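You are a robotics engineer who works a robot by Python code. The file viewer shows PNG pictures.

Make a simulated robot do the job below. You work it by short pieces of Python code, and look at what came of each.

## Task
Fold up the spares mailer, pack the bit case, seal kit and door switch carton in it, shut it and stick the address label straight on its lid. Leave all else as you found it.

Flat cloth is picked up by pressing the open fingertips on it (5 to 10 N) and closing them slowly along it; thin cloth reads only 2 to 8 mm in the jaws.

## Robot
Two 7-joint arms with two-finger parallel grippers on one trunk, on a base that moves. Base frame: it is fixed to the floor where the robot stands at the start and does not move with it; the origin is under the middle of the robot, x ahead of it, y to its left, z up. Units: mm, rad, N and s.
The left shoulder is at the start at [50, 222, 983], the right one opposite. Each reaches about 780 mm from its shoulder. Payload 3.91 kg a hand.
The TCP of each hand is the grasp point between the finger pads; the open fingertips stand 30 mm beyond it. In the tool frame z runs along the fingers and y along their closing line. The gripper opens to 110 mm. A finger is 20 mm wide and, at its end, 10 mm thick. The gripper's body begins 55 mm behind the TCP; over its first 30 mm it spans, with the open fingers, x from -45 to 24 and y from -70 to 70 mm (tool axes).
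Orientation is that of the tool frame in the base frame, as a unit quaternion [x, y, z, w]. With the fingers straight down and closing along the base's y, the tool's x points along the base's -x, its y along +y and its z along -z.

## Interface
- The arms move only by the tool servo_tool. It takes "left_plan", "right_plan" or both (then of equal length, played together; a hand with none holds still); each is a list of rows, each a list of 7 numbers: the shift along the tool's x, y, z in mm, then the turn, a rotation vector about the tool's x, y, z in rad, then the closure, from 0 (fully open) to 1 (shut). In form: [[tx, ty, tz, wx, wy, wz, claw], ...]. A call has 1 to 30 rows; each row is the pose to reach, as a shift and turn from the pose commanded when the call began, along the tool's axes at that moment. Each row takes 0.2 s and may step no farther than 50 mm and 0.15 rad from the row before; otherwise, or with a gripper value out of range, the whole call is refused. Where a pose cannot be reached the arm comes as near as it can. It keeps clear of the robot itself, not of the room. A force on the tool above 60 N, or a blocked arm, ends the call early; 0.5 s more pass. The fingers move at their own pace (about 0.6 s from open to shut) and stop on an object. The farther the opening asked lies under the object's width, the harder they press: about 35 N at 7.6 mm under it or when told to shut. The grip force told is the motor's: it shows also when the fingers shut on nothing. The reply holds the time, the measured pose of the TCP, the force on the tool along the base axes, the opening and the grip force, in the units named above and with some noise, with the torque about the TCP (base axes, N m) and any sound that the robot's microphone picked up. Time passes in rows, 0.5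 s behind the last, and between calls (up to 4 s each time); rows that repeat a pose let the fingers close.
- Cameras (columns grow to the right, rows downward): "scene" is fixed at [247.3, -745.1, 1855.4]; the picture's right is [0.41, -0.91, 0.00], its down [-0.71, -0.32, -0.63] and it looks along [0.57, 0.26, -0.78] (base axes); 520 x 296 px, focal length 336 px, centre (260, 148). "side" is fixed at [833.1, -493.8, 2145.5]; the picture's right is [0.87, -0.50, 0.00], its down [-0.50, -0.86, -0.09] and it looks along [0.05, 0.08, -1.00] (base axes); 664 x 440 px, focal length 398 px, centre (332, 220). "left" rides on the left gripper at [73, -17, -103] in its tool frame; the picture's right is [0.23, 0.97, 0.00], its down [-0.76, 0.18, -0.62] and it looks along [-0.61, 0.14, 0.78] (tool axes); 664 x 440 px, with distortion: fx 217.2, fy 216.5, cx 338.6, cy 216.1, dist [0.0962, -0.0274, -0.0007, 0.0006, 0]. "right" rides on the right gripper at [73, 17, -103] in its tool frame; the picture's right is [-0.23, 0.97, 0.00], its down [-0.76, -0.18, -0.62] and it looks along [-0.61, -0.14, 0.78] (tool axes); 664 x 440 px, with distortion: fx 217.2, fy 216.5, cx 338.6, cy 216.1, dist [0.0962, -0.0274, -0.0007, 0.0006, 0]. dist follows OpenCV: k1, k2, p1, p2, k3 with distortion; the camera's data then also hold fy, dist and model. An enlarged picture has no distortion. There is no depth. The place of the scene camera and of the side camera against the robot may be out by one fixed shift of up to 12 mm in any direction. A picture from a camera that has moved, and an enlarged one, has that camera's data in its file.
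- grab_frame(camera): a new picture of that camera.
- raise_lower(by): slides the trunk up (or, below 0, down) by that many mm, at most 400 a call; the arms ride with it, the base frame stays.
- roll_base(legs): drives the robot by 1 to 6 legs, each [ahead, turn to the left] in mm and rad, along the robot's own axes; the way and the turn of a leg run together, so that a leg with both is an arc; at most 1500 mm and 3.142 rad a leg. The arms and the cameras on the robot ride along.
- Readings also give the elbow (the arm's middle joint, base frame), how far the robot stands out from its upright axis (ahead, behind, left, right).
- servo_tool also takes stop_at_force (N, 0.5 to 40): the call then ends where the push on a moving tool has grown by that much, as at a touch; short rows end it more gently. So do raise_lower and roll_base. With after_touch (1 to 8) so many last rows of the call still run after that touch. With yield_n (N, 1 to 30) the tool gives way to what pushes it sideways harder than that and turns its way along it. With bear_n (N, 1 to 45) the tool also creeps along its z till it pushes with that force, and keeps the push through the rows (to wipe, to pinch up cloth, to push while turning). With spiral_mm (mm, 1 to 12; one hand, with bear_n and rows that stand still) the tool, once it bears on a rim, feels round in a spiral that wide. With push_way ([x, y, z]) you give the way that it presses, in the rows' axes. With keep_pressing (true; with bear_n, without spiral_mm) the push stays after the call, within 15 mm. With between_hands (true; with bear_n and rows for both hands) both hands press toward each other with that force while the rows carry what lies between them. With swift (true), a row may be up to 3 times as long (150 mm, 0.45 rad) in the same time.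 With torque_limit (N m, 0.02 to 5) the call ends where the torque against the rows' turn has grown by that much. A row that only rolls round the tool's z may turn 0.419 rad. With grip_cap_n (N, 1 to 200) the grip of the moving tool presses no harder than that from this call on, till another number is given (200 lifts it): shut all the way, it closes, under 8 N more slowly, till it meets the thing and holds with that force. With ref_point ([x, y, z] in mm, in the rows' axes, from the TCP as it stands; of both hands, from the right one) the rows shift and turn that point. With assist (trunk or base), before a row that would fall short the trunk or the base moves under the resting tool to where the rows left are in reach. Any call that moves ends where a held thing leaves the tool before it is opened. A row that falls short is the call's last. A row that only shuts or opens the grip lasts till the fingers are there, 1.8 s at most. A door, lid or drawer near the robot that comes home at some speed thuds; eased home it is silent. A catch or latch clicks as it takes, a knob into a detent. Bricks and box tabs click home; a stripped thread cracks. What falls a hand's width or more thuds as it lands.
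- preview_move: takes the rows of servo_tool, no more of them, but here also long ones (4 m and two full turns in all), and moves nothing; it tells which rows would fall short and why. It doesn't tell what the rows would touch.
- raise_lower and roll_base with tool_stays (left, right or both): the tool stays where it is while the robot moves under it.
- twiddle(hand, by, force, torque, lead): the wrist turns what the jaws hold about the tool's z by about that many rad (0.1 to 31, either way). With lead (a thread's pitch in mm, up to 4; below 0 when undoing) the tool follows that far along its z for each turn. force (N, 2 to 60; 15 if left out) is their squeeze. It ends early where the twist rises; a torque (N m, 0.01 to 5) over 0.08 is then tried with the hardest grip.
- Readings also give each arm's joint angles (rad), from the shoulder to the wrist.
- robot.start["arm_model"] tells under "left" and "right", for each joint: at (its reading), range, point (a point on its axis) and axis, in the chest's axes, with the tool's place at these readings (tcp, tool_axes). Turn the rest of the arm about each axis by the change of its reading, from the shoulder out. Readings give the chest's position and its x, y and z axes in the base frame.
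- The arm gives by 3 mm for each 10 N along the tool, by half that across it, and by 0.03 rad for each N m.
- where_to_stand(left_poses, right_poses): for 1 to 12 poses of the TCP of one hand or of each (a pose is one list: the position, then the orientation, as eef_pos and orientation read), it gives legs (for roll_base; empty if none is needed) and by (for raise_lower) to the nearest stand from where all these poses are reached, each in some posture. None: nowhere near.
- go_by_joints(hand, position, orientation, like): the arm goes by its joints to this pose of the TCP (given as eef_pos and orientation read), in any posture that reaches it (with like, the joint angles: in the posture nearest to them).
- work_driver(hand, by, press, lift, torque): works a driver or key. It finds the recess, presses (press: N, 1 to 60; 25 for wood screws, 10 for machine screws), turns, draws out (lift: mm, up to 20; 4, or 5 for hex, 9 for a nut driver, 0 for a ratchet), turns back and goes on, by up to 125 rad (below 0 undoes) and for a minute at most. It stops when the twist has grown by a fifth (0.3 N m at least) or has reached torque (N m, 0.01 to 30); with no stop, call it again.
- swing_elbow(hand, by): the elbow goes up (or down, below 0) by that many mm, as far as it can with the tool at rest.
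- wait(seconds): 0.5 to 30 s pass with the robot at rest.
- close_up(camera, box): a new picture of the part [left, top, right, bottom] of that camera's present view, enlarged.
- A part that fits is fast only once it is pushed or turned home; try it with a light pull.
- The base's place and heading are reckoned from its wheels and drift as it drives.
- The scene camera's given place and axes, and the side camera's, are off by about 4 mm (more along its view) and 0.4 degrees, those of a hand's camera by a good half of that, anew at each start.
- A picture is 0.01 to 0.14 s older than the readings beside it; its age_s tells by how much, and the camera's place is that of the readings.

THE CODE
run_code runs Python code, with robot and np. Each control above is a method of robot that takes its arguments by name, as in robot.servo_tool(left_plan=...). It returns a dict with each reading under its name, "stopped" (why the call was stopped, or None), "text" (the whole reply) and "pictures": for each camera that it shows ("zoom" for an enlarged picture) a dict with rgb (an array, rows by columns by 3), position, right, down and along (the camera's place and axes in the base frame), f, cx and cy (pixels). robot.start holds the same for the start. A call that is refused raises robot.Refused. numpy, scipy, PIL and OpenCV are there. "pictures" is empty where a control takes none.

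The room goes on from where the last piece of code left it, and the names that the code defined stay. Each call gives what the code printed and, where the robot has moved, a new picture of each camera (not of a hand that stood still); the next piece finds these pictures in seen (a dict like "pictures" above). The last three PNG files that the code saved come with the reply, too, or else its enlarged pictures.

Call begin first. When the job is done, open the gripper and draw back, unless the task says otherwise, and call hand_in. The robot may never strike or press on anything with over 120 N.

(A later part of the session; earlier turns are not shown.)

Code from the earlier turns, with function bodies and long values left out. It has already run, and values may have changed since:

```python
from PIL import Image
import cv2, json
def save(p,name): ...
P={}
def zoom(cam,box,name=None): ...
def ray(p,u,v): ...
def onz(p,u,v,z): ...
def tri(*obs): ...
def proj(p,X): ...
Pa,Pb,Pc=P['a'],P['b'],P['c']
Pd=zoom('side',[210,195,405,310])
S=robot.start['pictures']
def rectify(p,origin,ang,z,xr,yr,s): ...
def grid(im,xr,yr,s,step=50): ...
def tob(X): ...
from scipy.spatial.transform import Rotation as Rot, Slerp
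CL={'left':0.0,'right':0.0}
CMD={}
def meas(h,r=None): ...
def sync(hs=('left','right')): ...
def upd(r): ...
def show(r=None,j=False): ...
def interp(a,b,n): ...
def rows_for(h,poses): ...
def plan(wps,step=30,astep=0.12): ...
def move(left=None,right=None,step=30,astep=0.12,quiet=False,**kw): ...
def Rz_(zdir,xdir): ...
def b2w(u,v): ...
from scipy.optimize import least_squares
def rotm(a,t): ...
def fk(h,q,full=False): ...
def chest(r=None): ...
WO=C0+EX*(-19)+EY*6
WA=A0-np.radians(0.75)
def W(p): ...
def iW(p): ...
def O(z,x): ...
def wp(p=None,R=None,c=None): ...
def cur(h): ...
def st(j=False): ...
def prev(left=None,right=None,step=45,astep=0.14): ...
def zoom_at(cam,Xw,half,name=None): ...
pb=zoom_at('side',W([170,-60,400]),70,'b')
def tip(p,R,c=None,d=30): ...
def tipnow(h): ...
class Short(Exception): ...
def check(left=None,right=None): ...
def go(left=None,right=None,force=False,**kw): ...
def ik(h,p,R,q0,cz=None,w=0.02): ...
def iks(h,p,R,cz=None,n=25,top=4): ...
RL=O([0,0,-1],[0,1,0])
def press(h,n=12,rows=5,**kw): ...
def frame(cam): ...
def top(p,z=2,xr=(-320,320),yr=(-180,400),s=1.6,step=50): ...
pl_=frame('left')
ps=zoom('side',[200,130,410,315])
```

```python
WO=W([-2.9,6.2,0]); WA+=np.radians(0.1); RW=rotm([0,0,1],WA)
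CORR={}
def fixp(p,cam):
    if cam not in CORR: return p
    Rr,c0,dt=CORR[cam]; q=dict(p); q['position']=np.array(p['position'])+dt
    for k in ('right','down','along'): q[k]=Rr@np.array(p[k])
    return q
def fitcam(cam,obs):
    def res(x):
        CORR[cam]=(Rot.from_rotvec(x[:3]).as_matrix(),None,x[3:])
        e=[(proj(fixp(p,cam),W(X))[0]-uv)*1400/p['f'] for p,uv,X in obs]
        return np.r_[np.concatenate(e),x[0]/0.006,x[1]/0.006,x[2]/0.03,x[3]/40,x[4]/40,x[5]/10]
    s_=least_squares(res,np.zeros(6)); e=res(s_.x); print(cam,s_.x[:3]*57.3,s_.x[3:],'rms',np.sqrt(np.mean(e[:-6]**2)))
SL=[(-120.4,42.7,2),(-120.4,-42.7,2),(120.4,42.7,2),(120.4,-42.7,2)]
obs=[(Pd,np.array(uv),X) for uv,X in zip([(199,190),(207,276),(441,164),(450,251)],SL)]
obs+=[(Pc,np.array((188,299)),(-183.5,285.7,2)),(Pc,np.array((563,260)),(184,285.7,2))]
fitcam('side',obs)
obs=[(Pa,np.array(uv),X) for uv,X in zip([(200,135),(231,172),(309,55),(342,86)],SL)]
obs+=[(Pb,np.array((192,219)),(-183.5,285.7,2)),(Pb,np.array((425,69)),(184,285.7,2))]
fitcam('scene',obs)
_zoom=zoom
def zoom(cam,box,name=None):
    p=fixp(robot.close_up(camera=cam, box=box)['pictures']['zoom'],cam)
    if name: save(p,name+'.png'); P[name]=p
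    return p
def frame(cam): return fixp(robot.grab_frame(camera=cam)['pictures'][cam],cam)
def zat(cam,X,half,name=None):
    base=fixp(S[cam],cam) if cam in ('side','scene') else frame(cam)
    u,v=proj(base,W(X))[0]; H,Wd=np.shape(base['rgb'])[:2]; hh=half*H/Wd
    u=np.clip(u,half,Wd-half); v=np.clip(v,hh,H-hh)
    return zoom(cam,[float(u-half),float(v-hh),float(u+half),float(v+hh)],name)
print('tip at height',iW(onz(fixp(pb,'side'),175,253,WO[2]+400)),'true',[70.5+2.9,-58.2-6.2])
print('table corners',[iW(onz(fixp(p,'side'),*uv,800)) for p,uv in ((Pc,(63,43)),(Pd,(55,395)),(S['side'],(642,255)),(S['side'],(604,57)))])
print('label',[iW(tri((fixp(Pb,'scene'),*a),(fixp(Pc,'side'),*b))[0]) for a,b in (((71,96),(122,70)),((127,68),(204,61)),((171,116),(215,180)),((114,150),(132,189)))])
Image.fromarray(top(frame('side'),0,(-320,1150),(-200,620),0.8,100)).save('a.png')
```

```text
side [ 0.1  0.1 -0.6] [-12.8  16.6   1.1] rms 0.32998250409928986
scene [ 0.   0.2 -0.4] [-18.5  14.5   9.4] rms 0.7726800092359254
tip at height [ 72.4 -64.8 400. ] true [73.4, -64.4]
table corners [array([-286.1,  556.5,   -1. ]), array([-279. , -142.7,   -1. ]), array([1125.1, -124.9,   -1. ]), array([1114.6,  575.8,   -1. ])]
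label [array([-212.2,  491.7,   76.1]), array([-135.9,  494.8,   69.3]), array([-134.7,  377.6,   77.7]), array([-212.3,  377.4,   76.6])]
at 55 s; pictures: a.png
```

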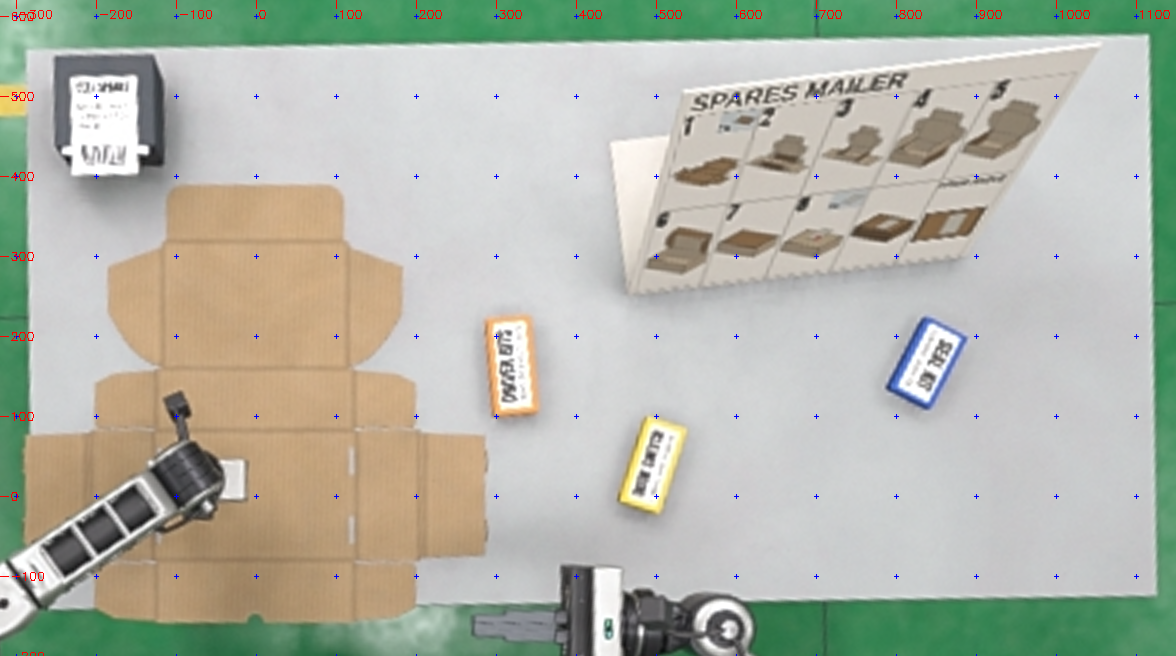

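```python
def mir(pl): return [(-a,b) for a,b in pl]
def mv_(pl): return [(a,-b) for a,b in pl]
ear=[(123.7,84),(200.5,84),(200.5,140.5),(176,152.5),(123.7,156.5)]
dust=[(116.2,161),(135,168),(152,180),(170,203),(184,227),(184,286),(116.2,309)]
PAN={'base':(None,None,None,[(-126.5,-81.5),(126.5,-81.5),(126.5,81.5),(-126.5,81.5)]),
'F':('base',(0,-81.5),(-1,0,0),[(-123.7,-81.5),(123.7,-81.5),(123.7,-158.3),(-123.7,-158.3)]),
'B':('base',(0,81.5),(1,0,0),[(-123.7,81.5),(123.7,81.5),(123.7,158.3),(-123.7,158.3)]),
'FR':('F',(123.7,0),(0,-1,0),mv_(ear)),'FL':('F',(-123.7,0),(0,1,0),mir(mv_(ear))),
'BR':('B',(123.7,0),(0,-1,0),ear),'BL':('B',(-123.7,0),(0,1,0),mir(ear)),
'lid':('B',(0,158.3),(1,0,0),[(-116.2,158.3),(116.2,158.3),(116.2,316.4),(-116.2,316.4)]),
'DR':('lid',(116.2,0),(0,-1,0),dust),'DL':('lid',(-116.2,0),(0,1,0),mir(dust)),
'T':('lid',(0,316.4),(1,0,0),[(-110.7,316.4),(110.7,316.4),(110.7,370),(105,382),(93,387.3),(-93,387.3),(-105,382),(-110.7,370)])}
for s_,n in ((1,'R'),(-1,'L')):
    f=(lambda x:x) if s_>0 else mir
    PAN['S'+n]=('base',(126.5*s_,0),(0,-s_,0),f([(126.5,-82.5),(204.7,-82.5),(204.7,82.5),(126.5,82.5)]))
    PAN['M'+n]=('S'+n,(204.7*s_,0),(0,-s_,0),f([(204.7,-78),(211.3,-78),(211.3,78),(204.7,78)]))
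    PAN['I'+n]=('M'+n,(211.3*s_,0),(0,-s_,0),f([(211.3,-78),(286.7,-75.5),(286.7,75.5),(211.3,78)]))
ANG={k:0. for k in PAN}; BP=[0.,0.,0.]
def panT(ang=None,bp=None):
    a=dict(ANG); a.update(ang or {}); bp=BP if bp is None else bp; T={}
    for k,(par,hp,ax,pl) in PAN.items():
        if par is None: T[k]=(rotm([0,0,1],np.radians(bp[2])),np.array([bp[0],bp[1],0.7])) if len(bp)==3 else (Rot.from_rotvec(np.radians(bp[3:6])).as_matrix(),np.array(bp[:3],float)); continue
        Rp,tp=T[par]; Ri=rotm(ax,np.radians(a[k])); h=np.array([*hp,0.]); T[k]=(Rp@Ri,Rp@(h-Ri@h)+tp)
    return T
def pp(k,xy,ang=None,bp=None,n=0):
    R,t=panT(ang,bp)[k]; return R@np.array([xy[0],xy[1],n],float)+t
def polys(ang=None,bp=None):
    T=panT(ang,bp); return {k:np.array([[a,b,0] for a,b in PAN[k][3]])@T[k][0].T+T[k][1] for k in PAN}
def overlay(p,ang=None,bp=None,up=1,extra=None):
    im=np.asarray(p['rgb']).astype(np.uint8).copy()
    if up!=1: im=cv2.resize(im,None,fx=up,fy=up,interpolation=cv2.INTER_CUBIC)
    for k,pl in polys(ang,bp).items():
        pts=np.concatenate([np.linspace(pl[i],pl[(i+1)%len(pl)],8) for i in range(len(pl))])
        Xw=WO+pts@RW.T
        if ((Xw-p['position'])@np.array(p['along'])).min()<15: continue
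        uv=(proj(p,Xw)+0.5)*up-0.5
        if abs(uv).max()>1e4: continue
        cv2.polylines(im,[(uv*16).astype(np.int32)],True,(255,0,0),1,cv2.LINE_AA,4)
    return im
def ppts(k,d=4):
    pl=np.array(PAN[k][3],np.float32); lo=pl.min(0);hi=pl.max(0)
    g=[(x,y) for x in np.arange(lo[0],hi[0],d*1.5) for y in np.arange(lo[1],hi[1],d*1.5) if cv2.pointPolygonTest(pl,(float(x),float(y)),False)>=0]
    for i in range(len(pl)):
        a,b=pl[i],pl[(i+1)%len(pl)]; g+=list(map(tuple,np.linspace(a,b,int(np.linalg.norm(b-a)/2)+2)))
    return np.c_[np.array(g),np.zeros(len(g))]
PP={k:ppts(k) for k in PAN}
def gboxes(h,w):
    cy=-17 if h=='left' else 17
    B={'body':((-30,-57,-105),(26,57,-55)),'motor':((-45,-22,-100),(0,22,-58)),'wrist':((-35,-35,-160),(35,35,-105)),'w2':((-48,-48,-228),(48,48,-152)),'cam':((58,cy-18,-135),(105,cy+18,-92))}
    for s_,n in ((1,'+'),(-1,'-')):
        a=sorted([s_*w/2,s_*(w/2+10)]);b=sorted([s_*w/2,s_*(w/2+15)])
        B['tip'+n]=((-10,a[0],0),(10,a[1],30)); B['fin'+n]=((-12,b[0],-65),(12,b[1],0))
    return B
def bdist(q,lo,hi):
    d=np.maximum(np.array(lo)-q,q-np.array(hi)); return np.linalg.norm(np.maximum(d,0),axis=1)+np.minimum(d.max(1),0)
def corners(lo,hi,n=2): return np.array([[x,y,z] for x in np.linspace(lo[0],hi[0],n) for y in np.linspace(lo[1],hi[1],n) for z in np.linspace(lo[2],hi[2],n)])
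def clear(h,pose,w=0,ang=None,bp=None,thr=8,other=None):
    p=iW(pose[0]);R=RW.T@pose[1];T=panT(ang,bp);out=[]
    for bn,(lo,hi) in gboxes(h,w).items():
        for k in PAN:
            q=(PP[k]@T[k][0].T+T[k][1]-p)@R; d=bdist(q,lo,hi).min()-1.3
            if d<thr: out.append((round(float(d),1),bn,k))
        c=corners(lo,hi,5)@R.T+p; d=bdist(c,(-281,-138,-25),(1120,560,-1)).min()
        if d<thr: out.append((round(float(d),1),bn,'table'))
        if other is not None:
            oh='left' if h=='right' else 'right'; op=iW(other[0]);oR=RW.T@other[1]
            for on,(l2,h2) in gboxes(oh,other[2]).items():
                d=bdist((c-op)@oR,l2,h2).min()
                if d<thr+12: out.append((round(float(d),1),bn,'OTHER '+on))
    return sorted(out)
def pin(h,xy,R,c,n=12,z0=25):
    go(**{h:[tip([xy[0],xy[1],z0],R,c)]}); go(**{h:[tip([xy[0],xy[1],6],R,c)]},step=10)
    go(**{h:[tip([xy[0],xy[1],-6],R,c)]},step=2,stop_at_force=3,quiet=True); press(h,n,4); print('pinned',tipnow(h))
RL=O([0,0,-1],[0,1,0])
go(left=[tip([-57,14,25],RL,1)]); go(left=[tip([-10,25,25],RL,0)]); pin('left',(-10,25),RL,0)
def dirv(yaw,pitch):
    y=np.radians(yaw);p=np.radians(pitch); return np.array([np.cos(y)*np.cos(p),np.sin(y)*np.cos(p),-np.sin(p)])
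def OY(yaw,pitch,roll=0):
    z=dirv(yaw,pitch); x=dirv(yaw,pitch-90); return O(z,x)@rotm([0,0,1],np.radians(roll))
def support(R,n,w=0):
    Rl=RW.T@R; c=corners((-10,-10-w/2,-25),(10,10+w/2,0))@Rl.T; return c[np.argmax(c@n)]
def wallpush(th,r,u,R):
    t=np.radians(th); d=np.array([0,-np.cos(t),np.sin(t)]); n=np.array([0,np.sin(t),np.cos(t)])
    return np.array([u,-81.5,0.7])+d*r-n*1.3-support(R,n)
path=[]
for th in (-8,0,15,30,45,60,75,90):
    R=OY(130,np.interp(th,[15,90],[0,30])); t_=wallpush(th,np.interp(th,[0,30],[65,58]),30,R); path.append(tip(t_,R,1))
    print(th,t_,clear('right',path[-1],0,{'F':max(th,0)},other=(*CMD['left'],110)))
print(check(right=[tip([160,-215,120],OY(130,0)),tip([60,-195,-22],OY(130,0))]+path))
```

```text
[]
pinned [-10.   25.9   2.3]
-8 [  21.6 -120.1  -19.6] [(-10.4, 'tip+', 'table'), (-10.4, 'tip-', 'table'), (-7.0, 'body', 'F'), (-4.6, 'fin+', 'table'), (-3.5, 'body', 'FR'), (5.1, 'fin-', 'table'), (7.0, 'fin+', 'F'), (7.0, 'fin-', 'F')]
0 [  21.6 -120.9  -10.6] [(-9.6, 'tip+', 'table'), (-9.6, 'tip-', 'table'), (-7.2, 'body', 'F'), (-3.7, 'fin+', 'table'), (-2.9, 'body', 'FR'), (-2.0, 'fin+', 'F'), (-2.0, 'fin-', 'F'), (0.0, 'tip+', 'F'), (0.0, 'tip-', 'F'), (5.9, 'fin-', 'table')]
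15 [  22.3 -147.7    5.4] [(0.8, 'tip+', 'F'), (2.4, 'tip-', 'F'), (3.2, 'tip+', 'table'), (5.0, 'fin+', 'F')]
30 [  23.  -139.6   18.6] [(0.9, 'tip+', 'F'), (3.7, 'tip-', 'F'), (5.4, 'fin+', 'F')]
45 [  23.7 -131.5   31. ] [(1.0, 'tip+', 'F'), (5.3, 'tip-', 'F'), (7.6, 'fin+', 'F')]
60 [  24.3 -120.4   40.8] [(1.1, 'tip+', 'F'), (6.3, 'tip-', 'F')]
75 [  25.  -107.3   47.3] [(1.2, 'tip+', 'F'), (6.5, 'tip-', 'F')]
90 [ 25.6 -93.1  50. ] [(1.3, 'tip+', 'F'), (6.7, 'tip-', 'F')]
(True, 'every row is in reach')
at 59 s; pictures: scene, left, side
```

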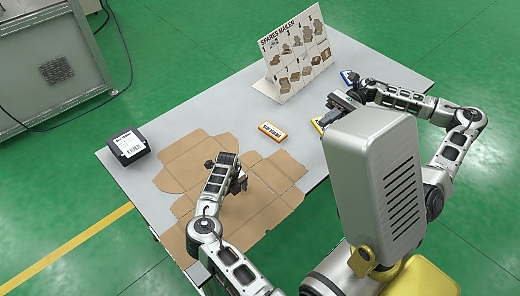

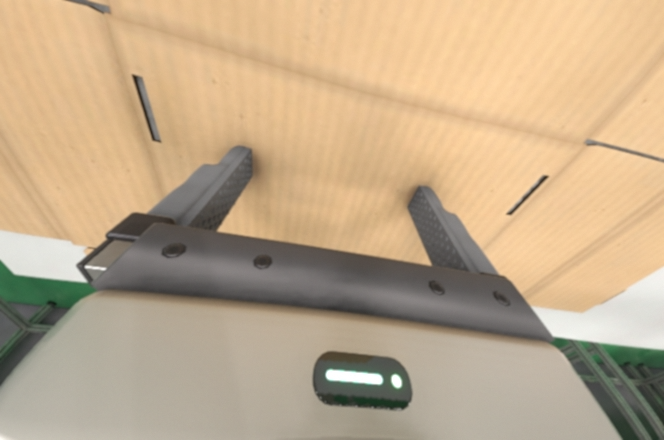

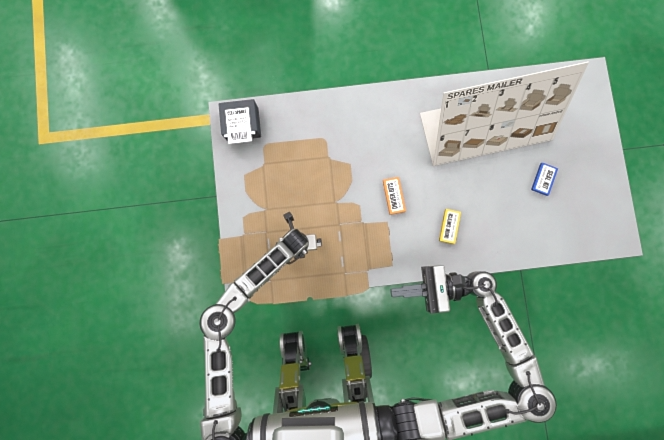

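```python
R0=OY(130,0)
go(right=[tip([190,-215,130],R0,1),tip([75,-200,-20],R0,1)]); st(True)
go(right=[tip([26,-153,-20],R0,1)],step=12); st()
zat('right',[26,-150,-10],120,'a')
go(right=[tip([26,-152,-6],R0,1)]+path[2:5],step=5,astep=0.03); st()
save(frame('side'),'t.png')
Image.fromarray(overlay(zat('side',[0,0,0],110),{'F':45})).save('b.png')
```

```text
left tcp [-10.   26.1  32.3] z [0.0, -0.0, -1.0] x [-0.0, 1.0, -0.0] F [-2.  -2.4 11.8] w 110.3 gf 0.0 elb [-217.5 -160.5  296.5] ('q', [1.477, 0.063, -1.824, 0.993, -1.506, 1.304, 0.916])
right tcp [  94.1 -221.6  -18.2] z [-0.64, 0.77, 0.0] x [0.01, -0.0, 1.0] F [-0.6  0.4 -0.4] w 0.0 gf 21.2 elb [ 273.1 -625.    96.5] ('q', [-0.723, 0.138, -0.141, 1.969, -0.998, 0.585, -2.215])
t 63.5 stopped None chest [   8.3 -500.2  329. ]
left tcp [-9.9 26.1 32.3] z [0.0, -0.0, -1.0] x [-0.0, 1.0, -0.0] F [-1.3 -2.  11.9] w 110.3 gf 0.1 elb [-216.3 -157.7  297.3] 
right tcp [  45.5 -175.4  -19. ] z [-0.64, 0.77, 0.0] x [0.0, -0.0, 1.0] F [ 0.  -0.5  0.5] w 0.0 gf 20.9 elb [ 275.3 -575.1   64.9] 
t 65.5 stopped None chest [   8.7 -502.9  331.1]
left tcp [-11.6  29.4  32.9] z [-0.0, 0.01, -1.0] x [-0.0, 1.0, 0.01] F [-1.9  5.1 12.4] w 110.2 gf 0.0 elb [-217.6 -158.4  296.8] 
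right tcp [  42.7 -155.3   37.7] z [-0.63, 0.75, -0.21] x [-0.14, 0.16, 0.98] F [ 1.2 -4.3 -4.1] w 0.0 gf 21.6 elb [ 413.2 -437.6   93.7] 
t 68.6 stopped None chest [   8.8 -502.6  331.1]
at 69 s; pictures: scene, right, side, a.png, t.png, b.png
```

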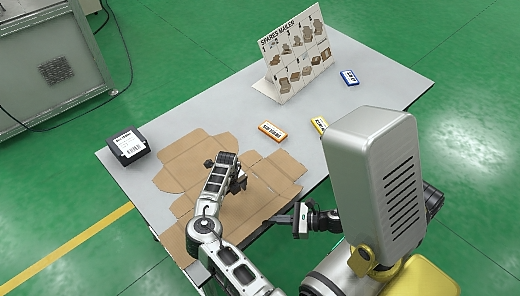

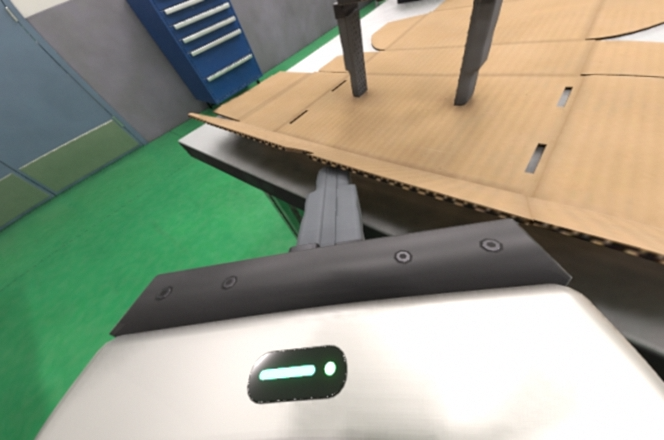

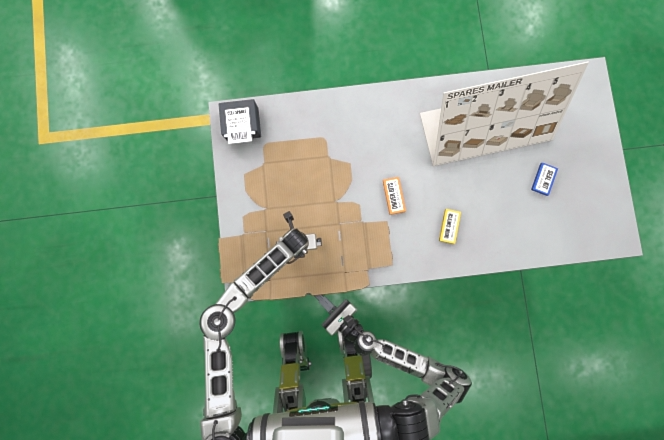

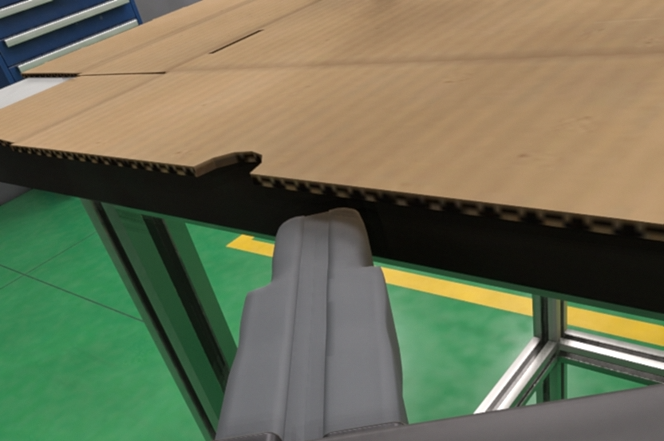

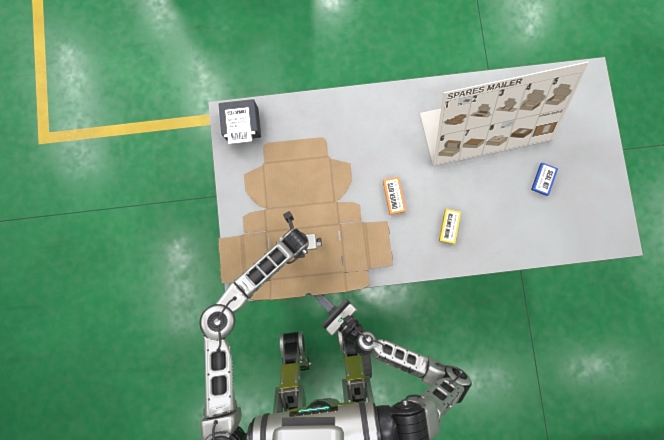

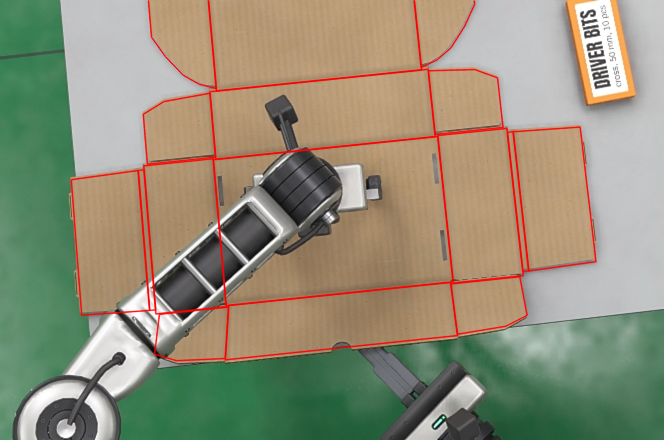

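```python
press('left',26,6); st()
BP=[-1.5,3.5,0]
def wallpush(th,r,u,R):
    t=np.radians(th); d=np.array([0,-np.cos(t),np.sin(t)]); n=np.array([0,np.sin(t),np.cos(t)])
    return np.array([u,-81.5+BP[1],0.7])+d*r-n*1.3-support(R,n)
path=[]
for th in (60,75,90):
    R=OY(130,np.interp(th,[15,90],[0,30])); t_=wallpush(th,58,30,R); path.append(tip(t_,R,1))
go(right=path,step=5,astep=0.03); st()
Image.fromarray(overlay(zat('side',[0,0,0],110),{'F':90})).save('b.png')
Image.fromarray(overlay(zat('scene',[0,0,0],80),{'F':90},up=1.5)).save('a.png')
for th in (105,120,135):
    R=OY(130,30); t_=wallpush(th,62,30,R); print(th,t_,clear('right',tip(t_,R,1),0,{'F':th},other=(*CMD['left'],110)),clear('left',CMD['left'],110,{'F':th}))
```

```text
[]
left tcp [-9.7 28.4 31.6] z [-0.0, 0.01, -1.0] x [-0.0, 1.0, 0.01] F [-3.1  0.2 26.4] w 110.2 gf 0.1 elb [-217.1 -160.2  295.1] 
right tcp [  43.  -154.3   38.6] z [-0.63, 0.75, -0.21] x [-0.14, 0.16, 0.98] F [-0.8  1.1 -6.6] w 0.0 gf 21.3 elb [ 413.9 -437.6   93.1] 
t 70.0 stopped None chest [   8.6 -503.4  331.1]
left tcp [-9.6 28.3 31.6] z [-0.0, 0.01, -1.0] x [-0.0, 1.0, 0.01] F [-3.2  2.2 26.1] w 110.2 gf 0.0 elb [-217.1 -160.2  295.1] 
right tcp [  41.8 -111.    67.9] z [-0.56, 0.66, -0.49] x [-0.32, 0.38, 0.87] F [ 0.8 -3.2 -2.5] w 0.0 gf 20.8 elb [ 424.  -328.8  137.4] 
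t 72.7 stopped None chest [   9.1 -502.5  330. ]
105 [ 25.6 -73.5  52.3] [(0.5, 'tip+', 'F'), (6.7, 'tip-', 'F')] [(-0.4, 'tip+', 'base'), (-0.4, 'tip-', 'base'), (2.5, 'tip+', 'table'), (2.5, 'tip-', 'table')]
120 [ 19.1 -50.7  63.7] [(1.0, 'tip+', 'F'), (6.0, 'tip-', 'F')] [(-0.4, 'tip+', 'base'), (-0.4, 'tip-', 'base'), (2.5, 'tip+', 'table'), (2.5, 'tip-', 'table')]
135 [ 19.1 -37.7  54.1] [(1.4, 'tip+', 'F'), (5.2, 'tip-', 'F')] [(-0.4, 'tip+', 'base'), (-0.4, 'tip-', 'base'), (2.5, 'tip+', 'table'), (2.5, 'tip-', 'table')]
at 73 s; pictures: scene, right, side, b.png, a.png
```

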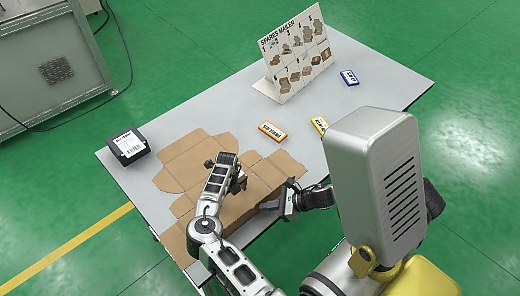

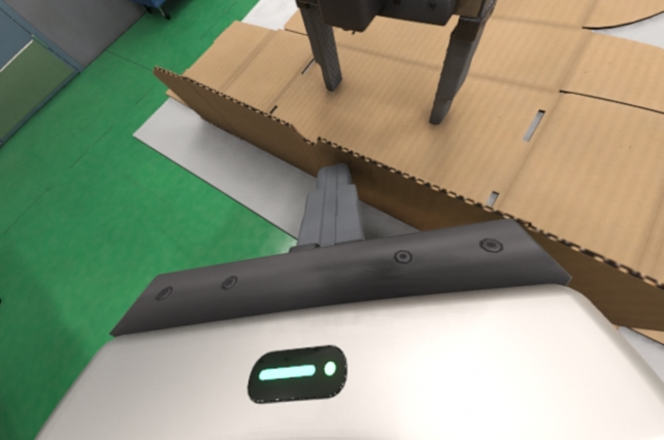

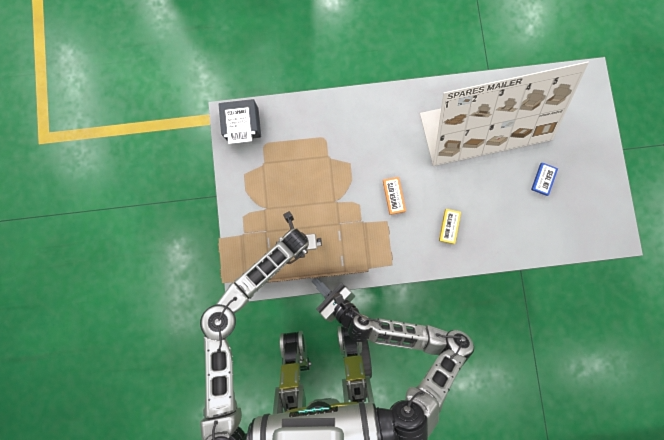

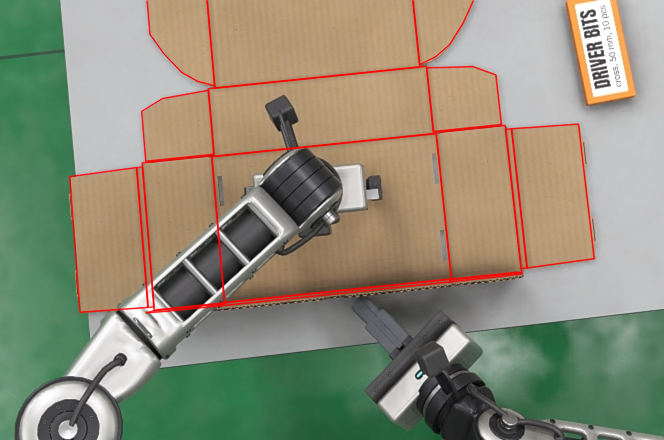

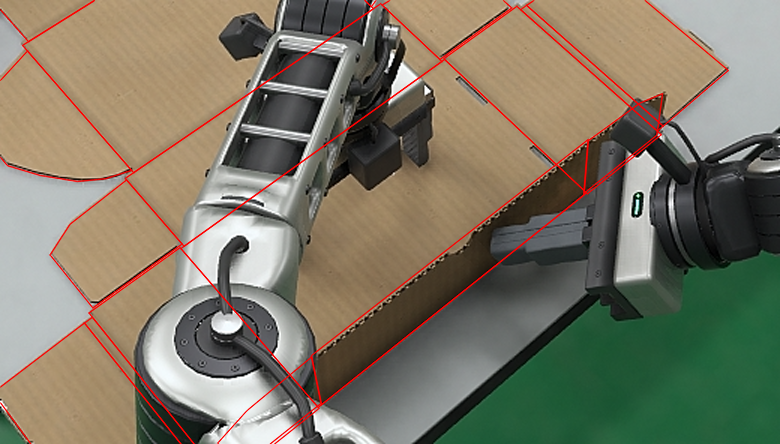

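```python
BP=[0,2,0]
R=OY(130,30)
go(right=[tip([40,-170,50],R,1)],step=8); st()
def solve_ang(k,xy,obs,a0=None,ang=None):
    # obs: list of (pic,u,v)
    def res(x):
        a=dict(ang or {}); a[k[0]]=x[0]
        return np.concatenate([(proj(p,W(pp(k[1],xy,a)))[0]-[u,v]) for p,u,v in obs])
    s_=least_squares(res,[ANG[k[0]] if a0 is None else a0]); return round(s_.x[0],1),np.round(s_.fun,1)
Image.fromarray(overlay(zat('side',[0,0,0],110,'ps'),{'F':60})).save('b.png')
Image.fromarray(overlay(zat('scene',[0,0,0],80,'pc'),{'F':60},up=1.5)).save('a.png')
Image.fromarray(overlay(frame('right'),{'F':60},up=1.5)).save('c.png')
```

```text
left tcp [-9.6 28.3 31.6] z [-0.0, 0.01, -1.0] x [-0.0, 1.0, 0.01] F [-2.5  1.1 25.7] w 110.2 gf 0.1 elb [-217.1 -160.2  295.1] 
right tcp [  56.1 -188.4   65.3] z [-0.55, 0.66, -0.5] x [-0.32, 0.38, 0.87] F [ 0.8 -0.1 -0.1] w 0.0 gf 21.5 elb [ 440.3 -373.7  130.1] 
t 75.9 stopped None chest [   9.1 -502.4  330. ]
at 76 s; pictures: scene, right, side, pc.png, a.png, c.png
```

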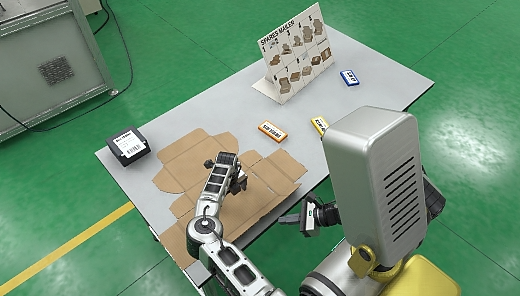

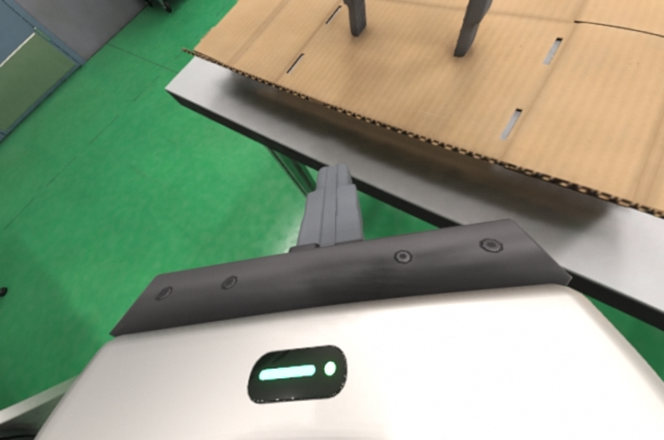

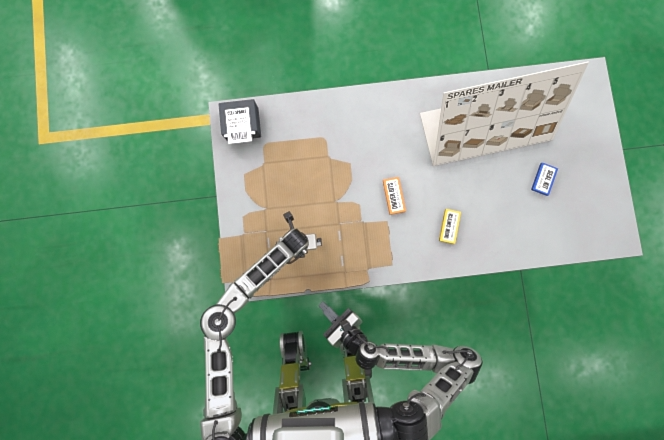

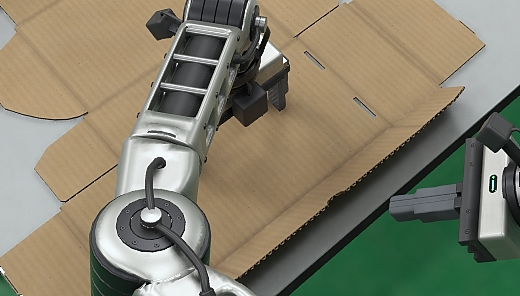

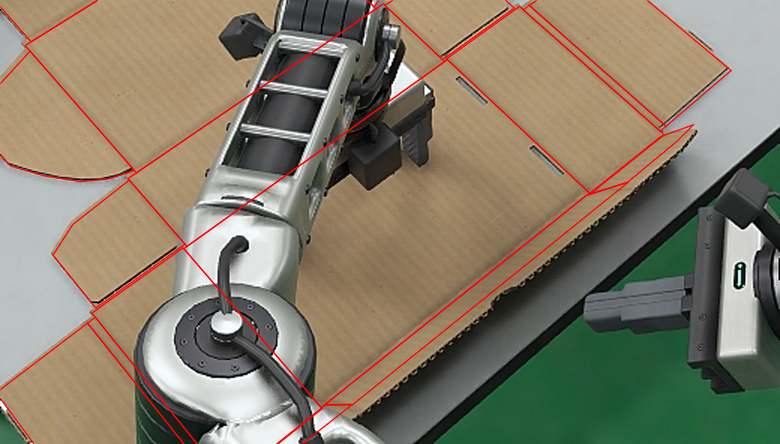

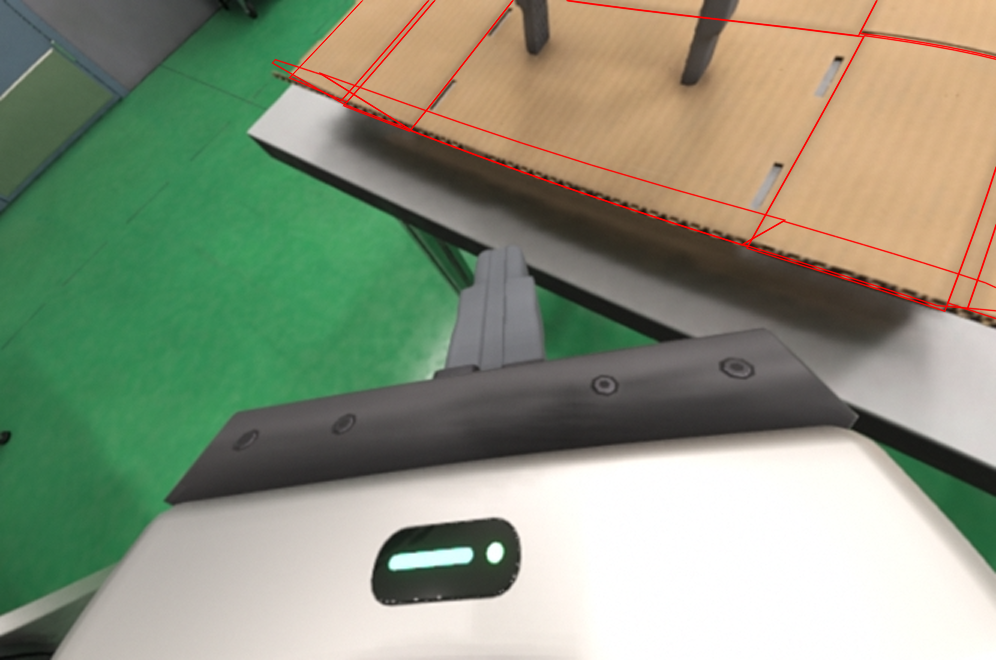

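```python
path=[]
for th,r_ in ((45,58),(60,58),(75,58),(90,58),(105,60),(120,63),(135,64)):
    t_=wallpush(th,r_,30,R); path.append(tip(t_,R,1))
go(right=path,step=7); st()
pz=zat('side',[0,0,0],110); a=overlay(pz,{'F':135})
r=upd(robot.wait(seconds=1)); st()
go(right=path[::-1][1:4]+[tip([40,-150,60],R,1)],step=10); st()
pz=zat('side',[0,0,0],110); b=overlay(pz,{'F':90})
Image.fromarray(np.hstack([a,b])).save('a.png')
Image.fromarray(overlay(frame('right'),{'F':90},up=1.5)).save('c.png')
```

```text
left tcp [-9.6 28.3 31.6] z [-0.0, 0.01, -1.0] x [-0.0, 1.0, 0.01] F [-3.7  0.6 24.8] w 110.2 gf 0.2 elb [-217.1 -160.2  295.1] 
right tcp [ 35.9 -58.3  71.1] z [-0.55, 0.66, -0.5] x [-0.32, 0.39, 0.86] F [ 2.3 -6.3 -1.1] w 0.0 gf 21.5 elb [ 404.4 -294.1  142.2] 
t 81.7 stopped None chest [   9.4 -502.8  330. ]
left tcp [-9.6 28.3 31.6] z [-0.0, 0.01, -1.0] x [-0.0, 1.0, 0.01] F [-2.1  1.6 24.2] w 110.2 gf 0.0 elb [-217.1 -160.2  295.1] 
right tcp [ 35.8 -58.   71. ] z [-0.55, 0.66, -0.5] x [-0.32, 0.39, 0.86] F [ 2.4 -6.6 -0.6] w 0.0 gf 20.8 elb [ 404.4 -294.1  142.2] 
t 82.7 stopped None chest [   9.2 -502.8  330. ]
left tcp [-9.6 28.3 31.6] z [-0.0, 0.01, -1.0] x [-0.0, 1.0, 0.01] F [-3.2  0.6 25.9] w 110.2 gf 0.0 elb [-217.1 -160.2  295.1] 
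right tcp [  57.3 -169.9   76.7] z [-0.56, 0.67, -0.5] x [-0.32, 0.38, 0.87] F [ 0.9  0.2 -0.1] w 0.0 gf 21.1 elb [ 445.2 -358.1  138.6] 
t 85.8 stopped None chest [   9.1 -502.5  329.5]
at 86 s; pictures: scene, right, side, a.png, c.png
```

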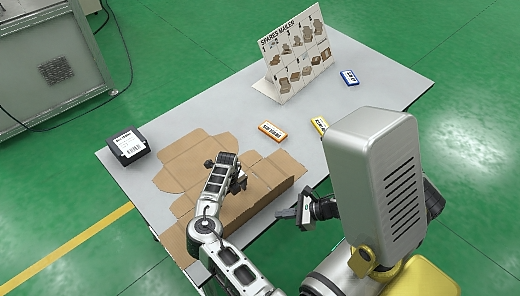

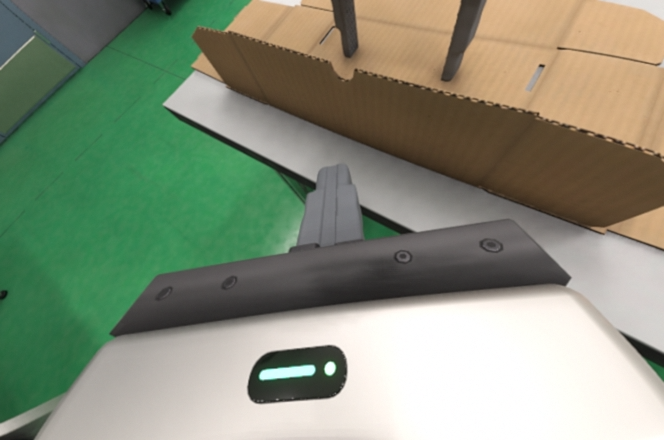

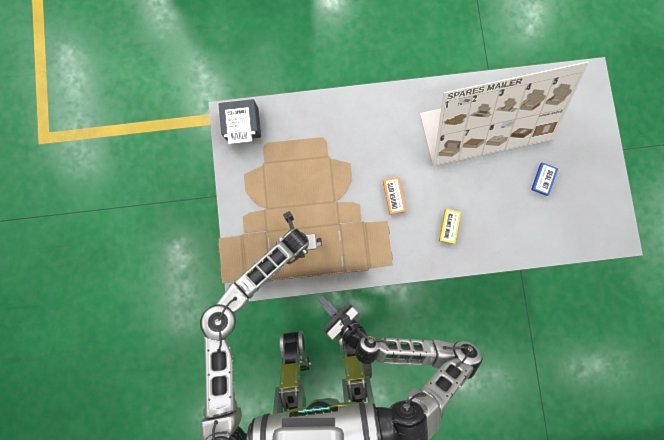

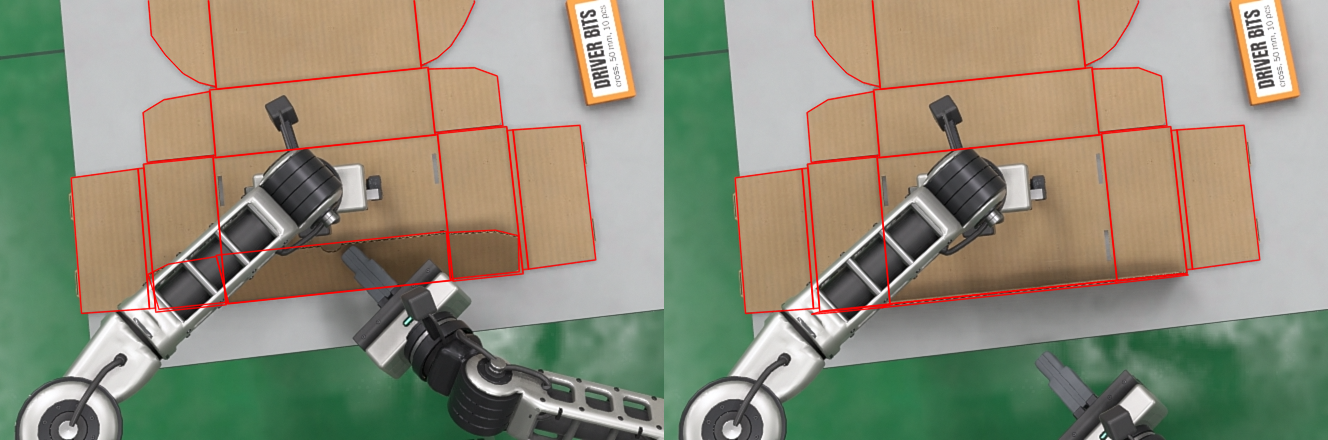

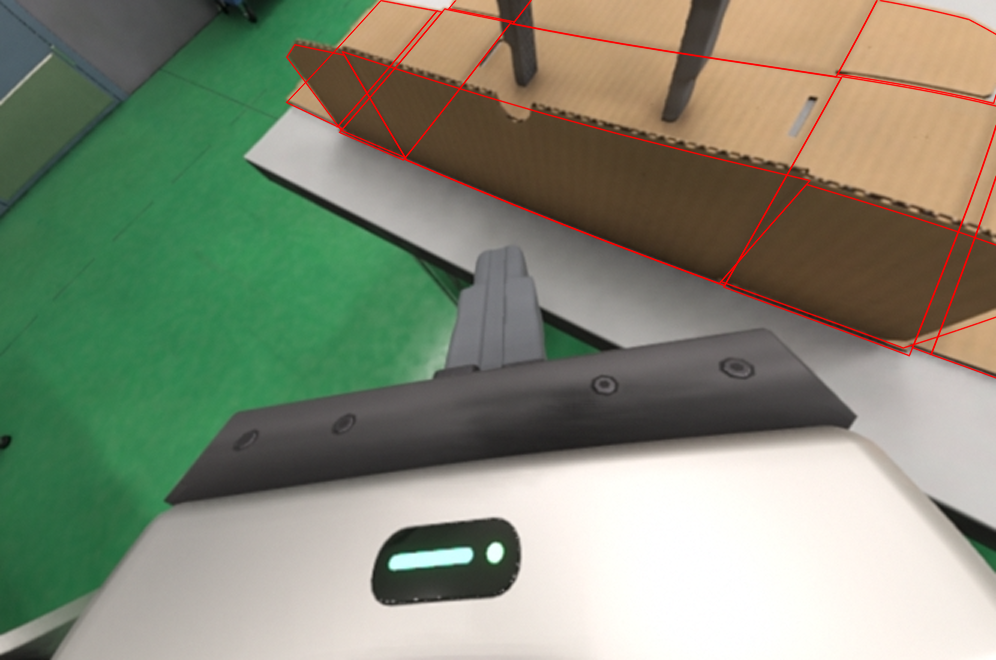

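```python
ANG['F']=91
def tilt_bp(al,hv=None):
    hv=-81.5+BP[1] if hv is None else hv
    Rr=rotm([1,0,0],np.radians(al)); t=np.array([BP[0],hv,0.7])-Rr@np.array([0,-81.5,0]); return [*t,al,0,0]
def onpanel(k,xy,zdir,xsign,ang=None,bp=None,c=None,n=0):
    # pinch pose: TCP on panel k at flat xy, tool z along zdir (flat coords), jaws along panel normal
    R,t=panT(ang,bp)[k]; z=np.array([*zdir,0.]);z/=np.linalg.norm(z); x=xsign*np.cross([0,0,1],z)
    return (W(R@np.array([*xy,n])+t),O(R@z,R@x),c)
a=np.radians(35)
for al,B in ((56,-4),(30,25),(0,56),(0,90),(0,115),(0,135)):
    bp=tilt_bp(al); ps=onpanel('BL',(-186,135),(np.cos(a),-np.sin(a)),1,{'B':B},bp)
    print(al,B,iW(ps[0]),clear('left',ps,2.6,{'B':B},bp)); iks('left',ps[0],ps[1],n=10,top=2)
for al in (0,30,65):
    bp=tilt_bp(al); ps=onpanel('F',(-20,-148),(0,1),-1,None,bp); print(al,iW(ps[0]),(RW.T@ps[1])[:,0],clear('right',ps,2.6,None,bp)); iks('right',ps[0],ps[1],n=10,top=2)
st(True)
```

```text
56 -4 [-186.    44.6  178. ] [(-0.0, 'fin+', 'BL'), (0.0, 'fin-', 'BL'), (-0.0, 'tip+', 'BL'), (0.0, 'tip-', 'BL')]
  margin 0.07 [1.48, 0.33, -1.77, 0.26, -0.37, 1.94, -1.18] elbow [-295.6 -171.   299.8]
  margin 0.02 [1.4, 0.32, -1.14, 0.26, -0.95, 1.99, -1.11] elbow [-294.7 -172.1  289.4]
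30 25 [-186.    92.3  126. ] [(-0.0, 'fin+', 'BL'), (-0.0, 'fin-', 'BL'), (-0.0, 'tip+', 'BL'), (-0.0, 'tip-', 'BL')]
  none
0 56 [-186.   113.4   45.1] [(0.0, 'fin+', 'BL'), (-0.0, 'fin-', 'BL'), (0.0, 'tip+', 'BL'), (-0.0, 'tip-', 'BL')]
  none
0 90 [-186.    83.5   54.2] [(0.0, 'fin+', 'BL'), (-0.0, 'fin-', 'BL'), (0.0, 'tip+', 'BL'), (-0.0, 'tip-', 'BL')]
  margin 0.43 [1.14, 0.39, -0.95, 0.46, -1.18, 1.5, -1.72] elbow [-317.5 -198.1  222.2]
  margin 0.32 [1.04, 0.23, -0.09, 0.46, -2.0, 1.69, -1.73] elbow [-285.3 -197.2  200.3]
0 115 [-186.    60.9   49.2] [(0.0, 'fin+', 'BL'), (-0.0, 'fin-', 'BL'), (-0.0, 'tip+', 'BL'), (-0.0, 'tip-', 'BL')]
  margin 1.00 [1.08, 0.76, -1.33, 1.09, -0.77, 0.93, -2.0] elbow [-408.  -255.4  225. ]
  margin 0.91 [0.85, 0.67, -0.86, 1.09, -1.15, 1.09, -1.87] elbow [-390.5 -267.9  180.4]
0 135 [-186.    45.7   38.5] [(0.0, 'fin+', 'BL'), (-0.0, 'fin-', 'BL'), (0.0, 'tip+', 'BL'), (-0.0, 'tip-', 'BL'), (2.5, 'body', 'IL'), (4.2, 'body', 'table')]
  margin 0.78 [0.67, 0.75, -0.8, 1.29, -1.06, 0.84, -2.22] elbow [-409.7 -308.5  160. ]
  margin 0.47 [0.48, 0.09, 0.29, 1.29, -2.06, 1.54, -2.22] elbow [-250.1 -302.4   76.7]
0 [-20.  -78.3  67.2] [1. 0. 0.] [(0.0, 'fin+', 'F'), (-0.0, 'fin-', 'F'), (-0.0, 'tip+', 'F'), (-0.0, 'tip-', 'F')]
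  margin 0.18 [1.09, 0.12, -1.2, 1.5, -2.07, 1.82, 2.82] elbow [ 242.  -181.   198.4]
30 [ -20.  -111.7   58.9] [1. 0. 0.] [(0.0, 'fin+', 'F'), (-0.0, 'fin-', 'F'), (0.0, 'tip+', 'F'), (-0.0, 'tip-', 'F')]
  margin 0.03 [1.25, 0.2, -1.64, 1.93, -2.41, 1.65, -2.97] elbow [ 266.3 -168.   235.2]
  margin 0.02 [0.11, -0.38, -0.65, 1.93, -0.55, -1.79, -1.14] elbow [ 107.7 -404.5   61.4]
65 [ -20.  -139.3   29.9] [1. 0. 0.] [(-0.0, 'fin+', 'F'), (0.0, 'fin-', 'F'), (-0.0, 'tip+', 'F'), (0.0, 'tip-', 'F'), (7.5, 'tip+', 'table')]
  margin 0.07 [1.43, -0.15, -2.29, 1.96, -2.79, 1.85, -2.27] elbow [ 167.4 -162.1  275.4]
  margin 0.06 [1.41, -0.13, -2.28, 1.96, -2.8, 1.86, -2.29] elbow [ 170.5 -162.2  271.9]
left tcp [-9.6 28.3 31.6] z [-0.0, 0.01, -1.0] x [-0.0, 1.0, 0.01] F [-3.2  0.6 25.9] w 110.2 gf 0.0 elb [-217.1 -160.2  295.1] ('q', [1.473, 0.059, -1.824, 0.981, -1.511, 1.299, 0.911])
right tcp [  57.3 -169.9   76.7] z [-0.56, 0.67, -0.5] x [-0.32, 0.38, 0.87] F [ 0.9  0.2 -0.1] w 0.0 gf 21.1 elb [ 445.2 -358.1  138.6] ('q', [0.367, 0.855, -1.159, 2.473, -0.068, -0.958, -2.272])
t 85.8 stopped None chest [   9.1 -502.5  329.5]
at 86 s; pictures: none, as the robot has not moved
```

```python
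_chest=chest
def with_chest(dv=0,dz=0,du=0):
    global chest
    def ch(r=None):
        c,Rc=_chest(r); return c+RW@np.array([du,dv,dz]),Rc
    chest=ch
with_chest(70,-40)
for al,B in ((56,-4),(30,25),(0,56),(0,135)):
    bp=tilt_bp(al); ps=onpanel('BL',(-186,135),(np.cos(a),-np.sin(a)),1,{'B':B},bp)
    print(al,B); iks('left',ps[0],ps[1],n=10,top=1)
for al in (0,30,60):
    bp=tilt_bp(al); ps=onpanel('F',(40,-148),(-0.6,0.8),1,None,bp); print(al,iW(ps[0]),(RW.T@ps[1])[:,0],clear('right',ps,2.6,None,bp)); iks('right',ps[0],ps[1],n=16,top=3)
chest=_chest
zat('side',[0,-330,-100],100,'a'); zat('scene',[0,-330,-100],120,'b')
```

```text
56 -4
  margin 0.33 [1.38, 0.78, -1.32, 1.14, -0.64, 1.67, -0.8] elbow [-413.4 -167.8  252.2]
30 25
  margin 0.30 [1.45, 0.57, -1.63, 0.73, -0.5, 1.71, -1.11] elbow [-362.9 -129.9  258.2]
0 56
  none
0 135
  margin 0.81 [0.5, 0.99, -0.73, 1.71, -1.1, 0.71, -2.03] elbow [-457.5 -294.3  144.1]
0 [ 40.  -78.3  67.2] [-0.8  0.   0.6] [(0.0, 'fin+', 'F'), (-0.0, 'fin-', 'F'), (0.0, 'tip+', 'F'), (-0.0, 'tip-', 'F'), (7.8, 'motor', 'F')]
  margin 0.39 [0.65, 0.57, -0.76, 2.12, -1.88, 1.48, -0.41] elbow [ 377.1 -208.7   93.2]
  margin 0.39 [0.57, 0.49, -0.66, 2.12, -1.93, 1.58, -0.44] elbow [ 358.  -218.2   73. ]
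  margin 0.37 [1.88, 0.68, -2.19, 2.12, -1.3, 0.47, -0.39] elbow [ 401.3 -142.3  352.5]
30 [  40.  -111.7   58.9] [-0.8 -0.3  0.5] [(-0.0, 'fin+', 'F'), (0.0, 'fin-', 'F'), (-0.0, 'tip+', 'F'), (0.0, 'tip-', 'F'), (7.8, 'motor', 'F')]
  margin 0.04 [1.5, 0.82, -1.98, 2.47, -2.68, 0.82, 0.35] elbow [ 431.3 -159.2  267.7]
  margin 0.04 [0.25, 0.55, -0.7, 2.47, -2.53, 1.38, -0.61] elbow [ 374.5 -296.    41.9]
  margin 0.04 [0.15, 0.44, -0.6, 2.47, -2.56, 1.46, -0.73] elbow [ 346.  -317.6   21.6]
60 [  40.  -136.5   35. ] [-0.8 -0.5  0.3] [(-0.0, 'fin+', 'F'), (0.0, 'fin-', 'F'), (-0.0, 'tip+', 'F'), (0.0, 'tip-', 'F'), (7.8, 'motor', 'F')]
  none
at 86 s; pictures: a.png, b.png
```

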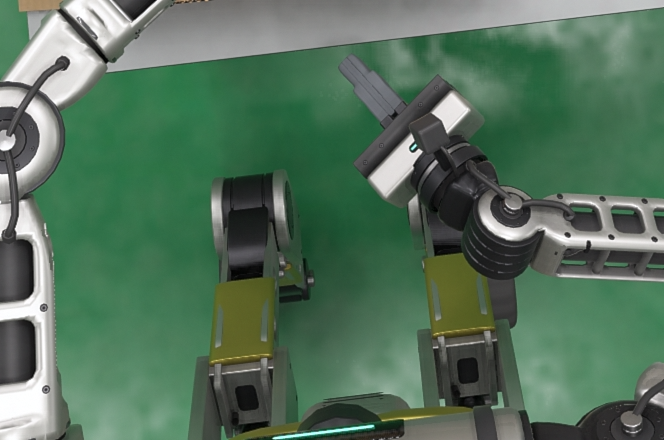

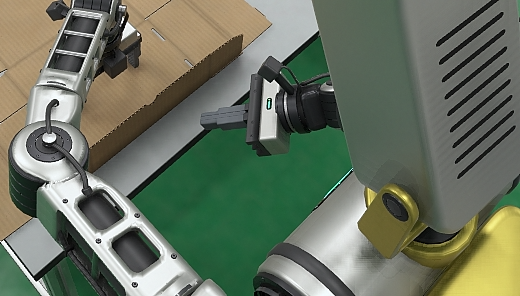

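```python
go(left=[tip([-10,28,30],RL,0)],step=10)
go(left=[tip([-60,0,160],RL,0)],right=[tip([120,-150,170],OY(150,45),1)])
r=upd(robot.roll_base(legs=[[35,0]])); sync(); r=upd(robot.raise_lower(by=-20)); sync(); st(True)
for al,B in ((48,-4),(40,20),(25,55),(0,95),(0,135)):
    bp=tilt_bp(al); ps=onpanel('BL',(-186,135),(np.cos(a),-np.sin(a)),1,{'B':B},bp)
    print(al,B); iks('left',ps[0],ps[1],n=10,top=1)
for al in (0,30,58):
    bp=tilt_bp(al); ps=onpanel('F',(-40,-148),(-0.5,0.866),1,None,bp); print(al,iW(ps[0]),(RW.T@ps[1])[:,0],clear('right',ps,2.6,None,bp)); iks('right',ps[0],ps[1],n=16,top=3)
Image.fromarray(overlay(zat('side',[0,80,0],150))).save('a.png')
```

```text
! left off by 14.1 0.01 stopped None
PREVIEW: right hand would fall short: row 1 (row 1: joint 4 at its end (1 is at the shoulder); short by 124.0 mm and 0.384 rad; another posture of the arm reaches the last pose; with assist the robot looks for a place from which the rows are in reach)
Traceback (most recent call last):
  File "code28", line 3, in <module>
    go(left=[tip([-60,0,160],RL,0)],right=[tip([120,-150,170],OY(150,45),1)])
    ~~^^^^^^^^^^^^^^^^^^^^^^^^^^^^^^^^^^^^^^^^^^^^^^^^^^^^^^^^^^^^^^^^^^^^^^^
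  File "code16", line 13, in go
    if not force: raise Short(t)
                  ^^^^^^^^^^^^^^
Short: right hand would fall short: row 1 (row 1: joint 4 at its end (1 is at the shoulder); short by 124.0 mm and 0.384 rad; another posture of the arm reaches the last pose; with assist the robot looks for a place from which the rows are in reach)
at 87 s; pictures: scene, left, side
```

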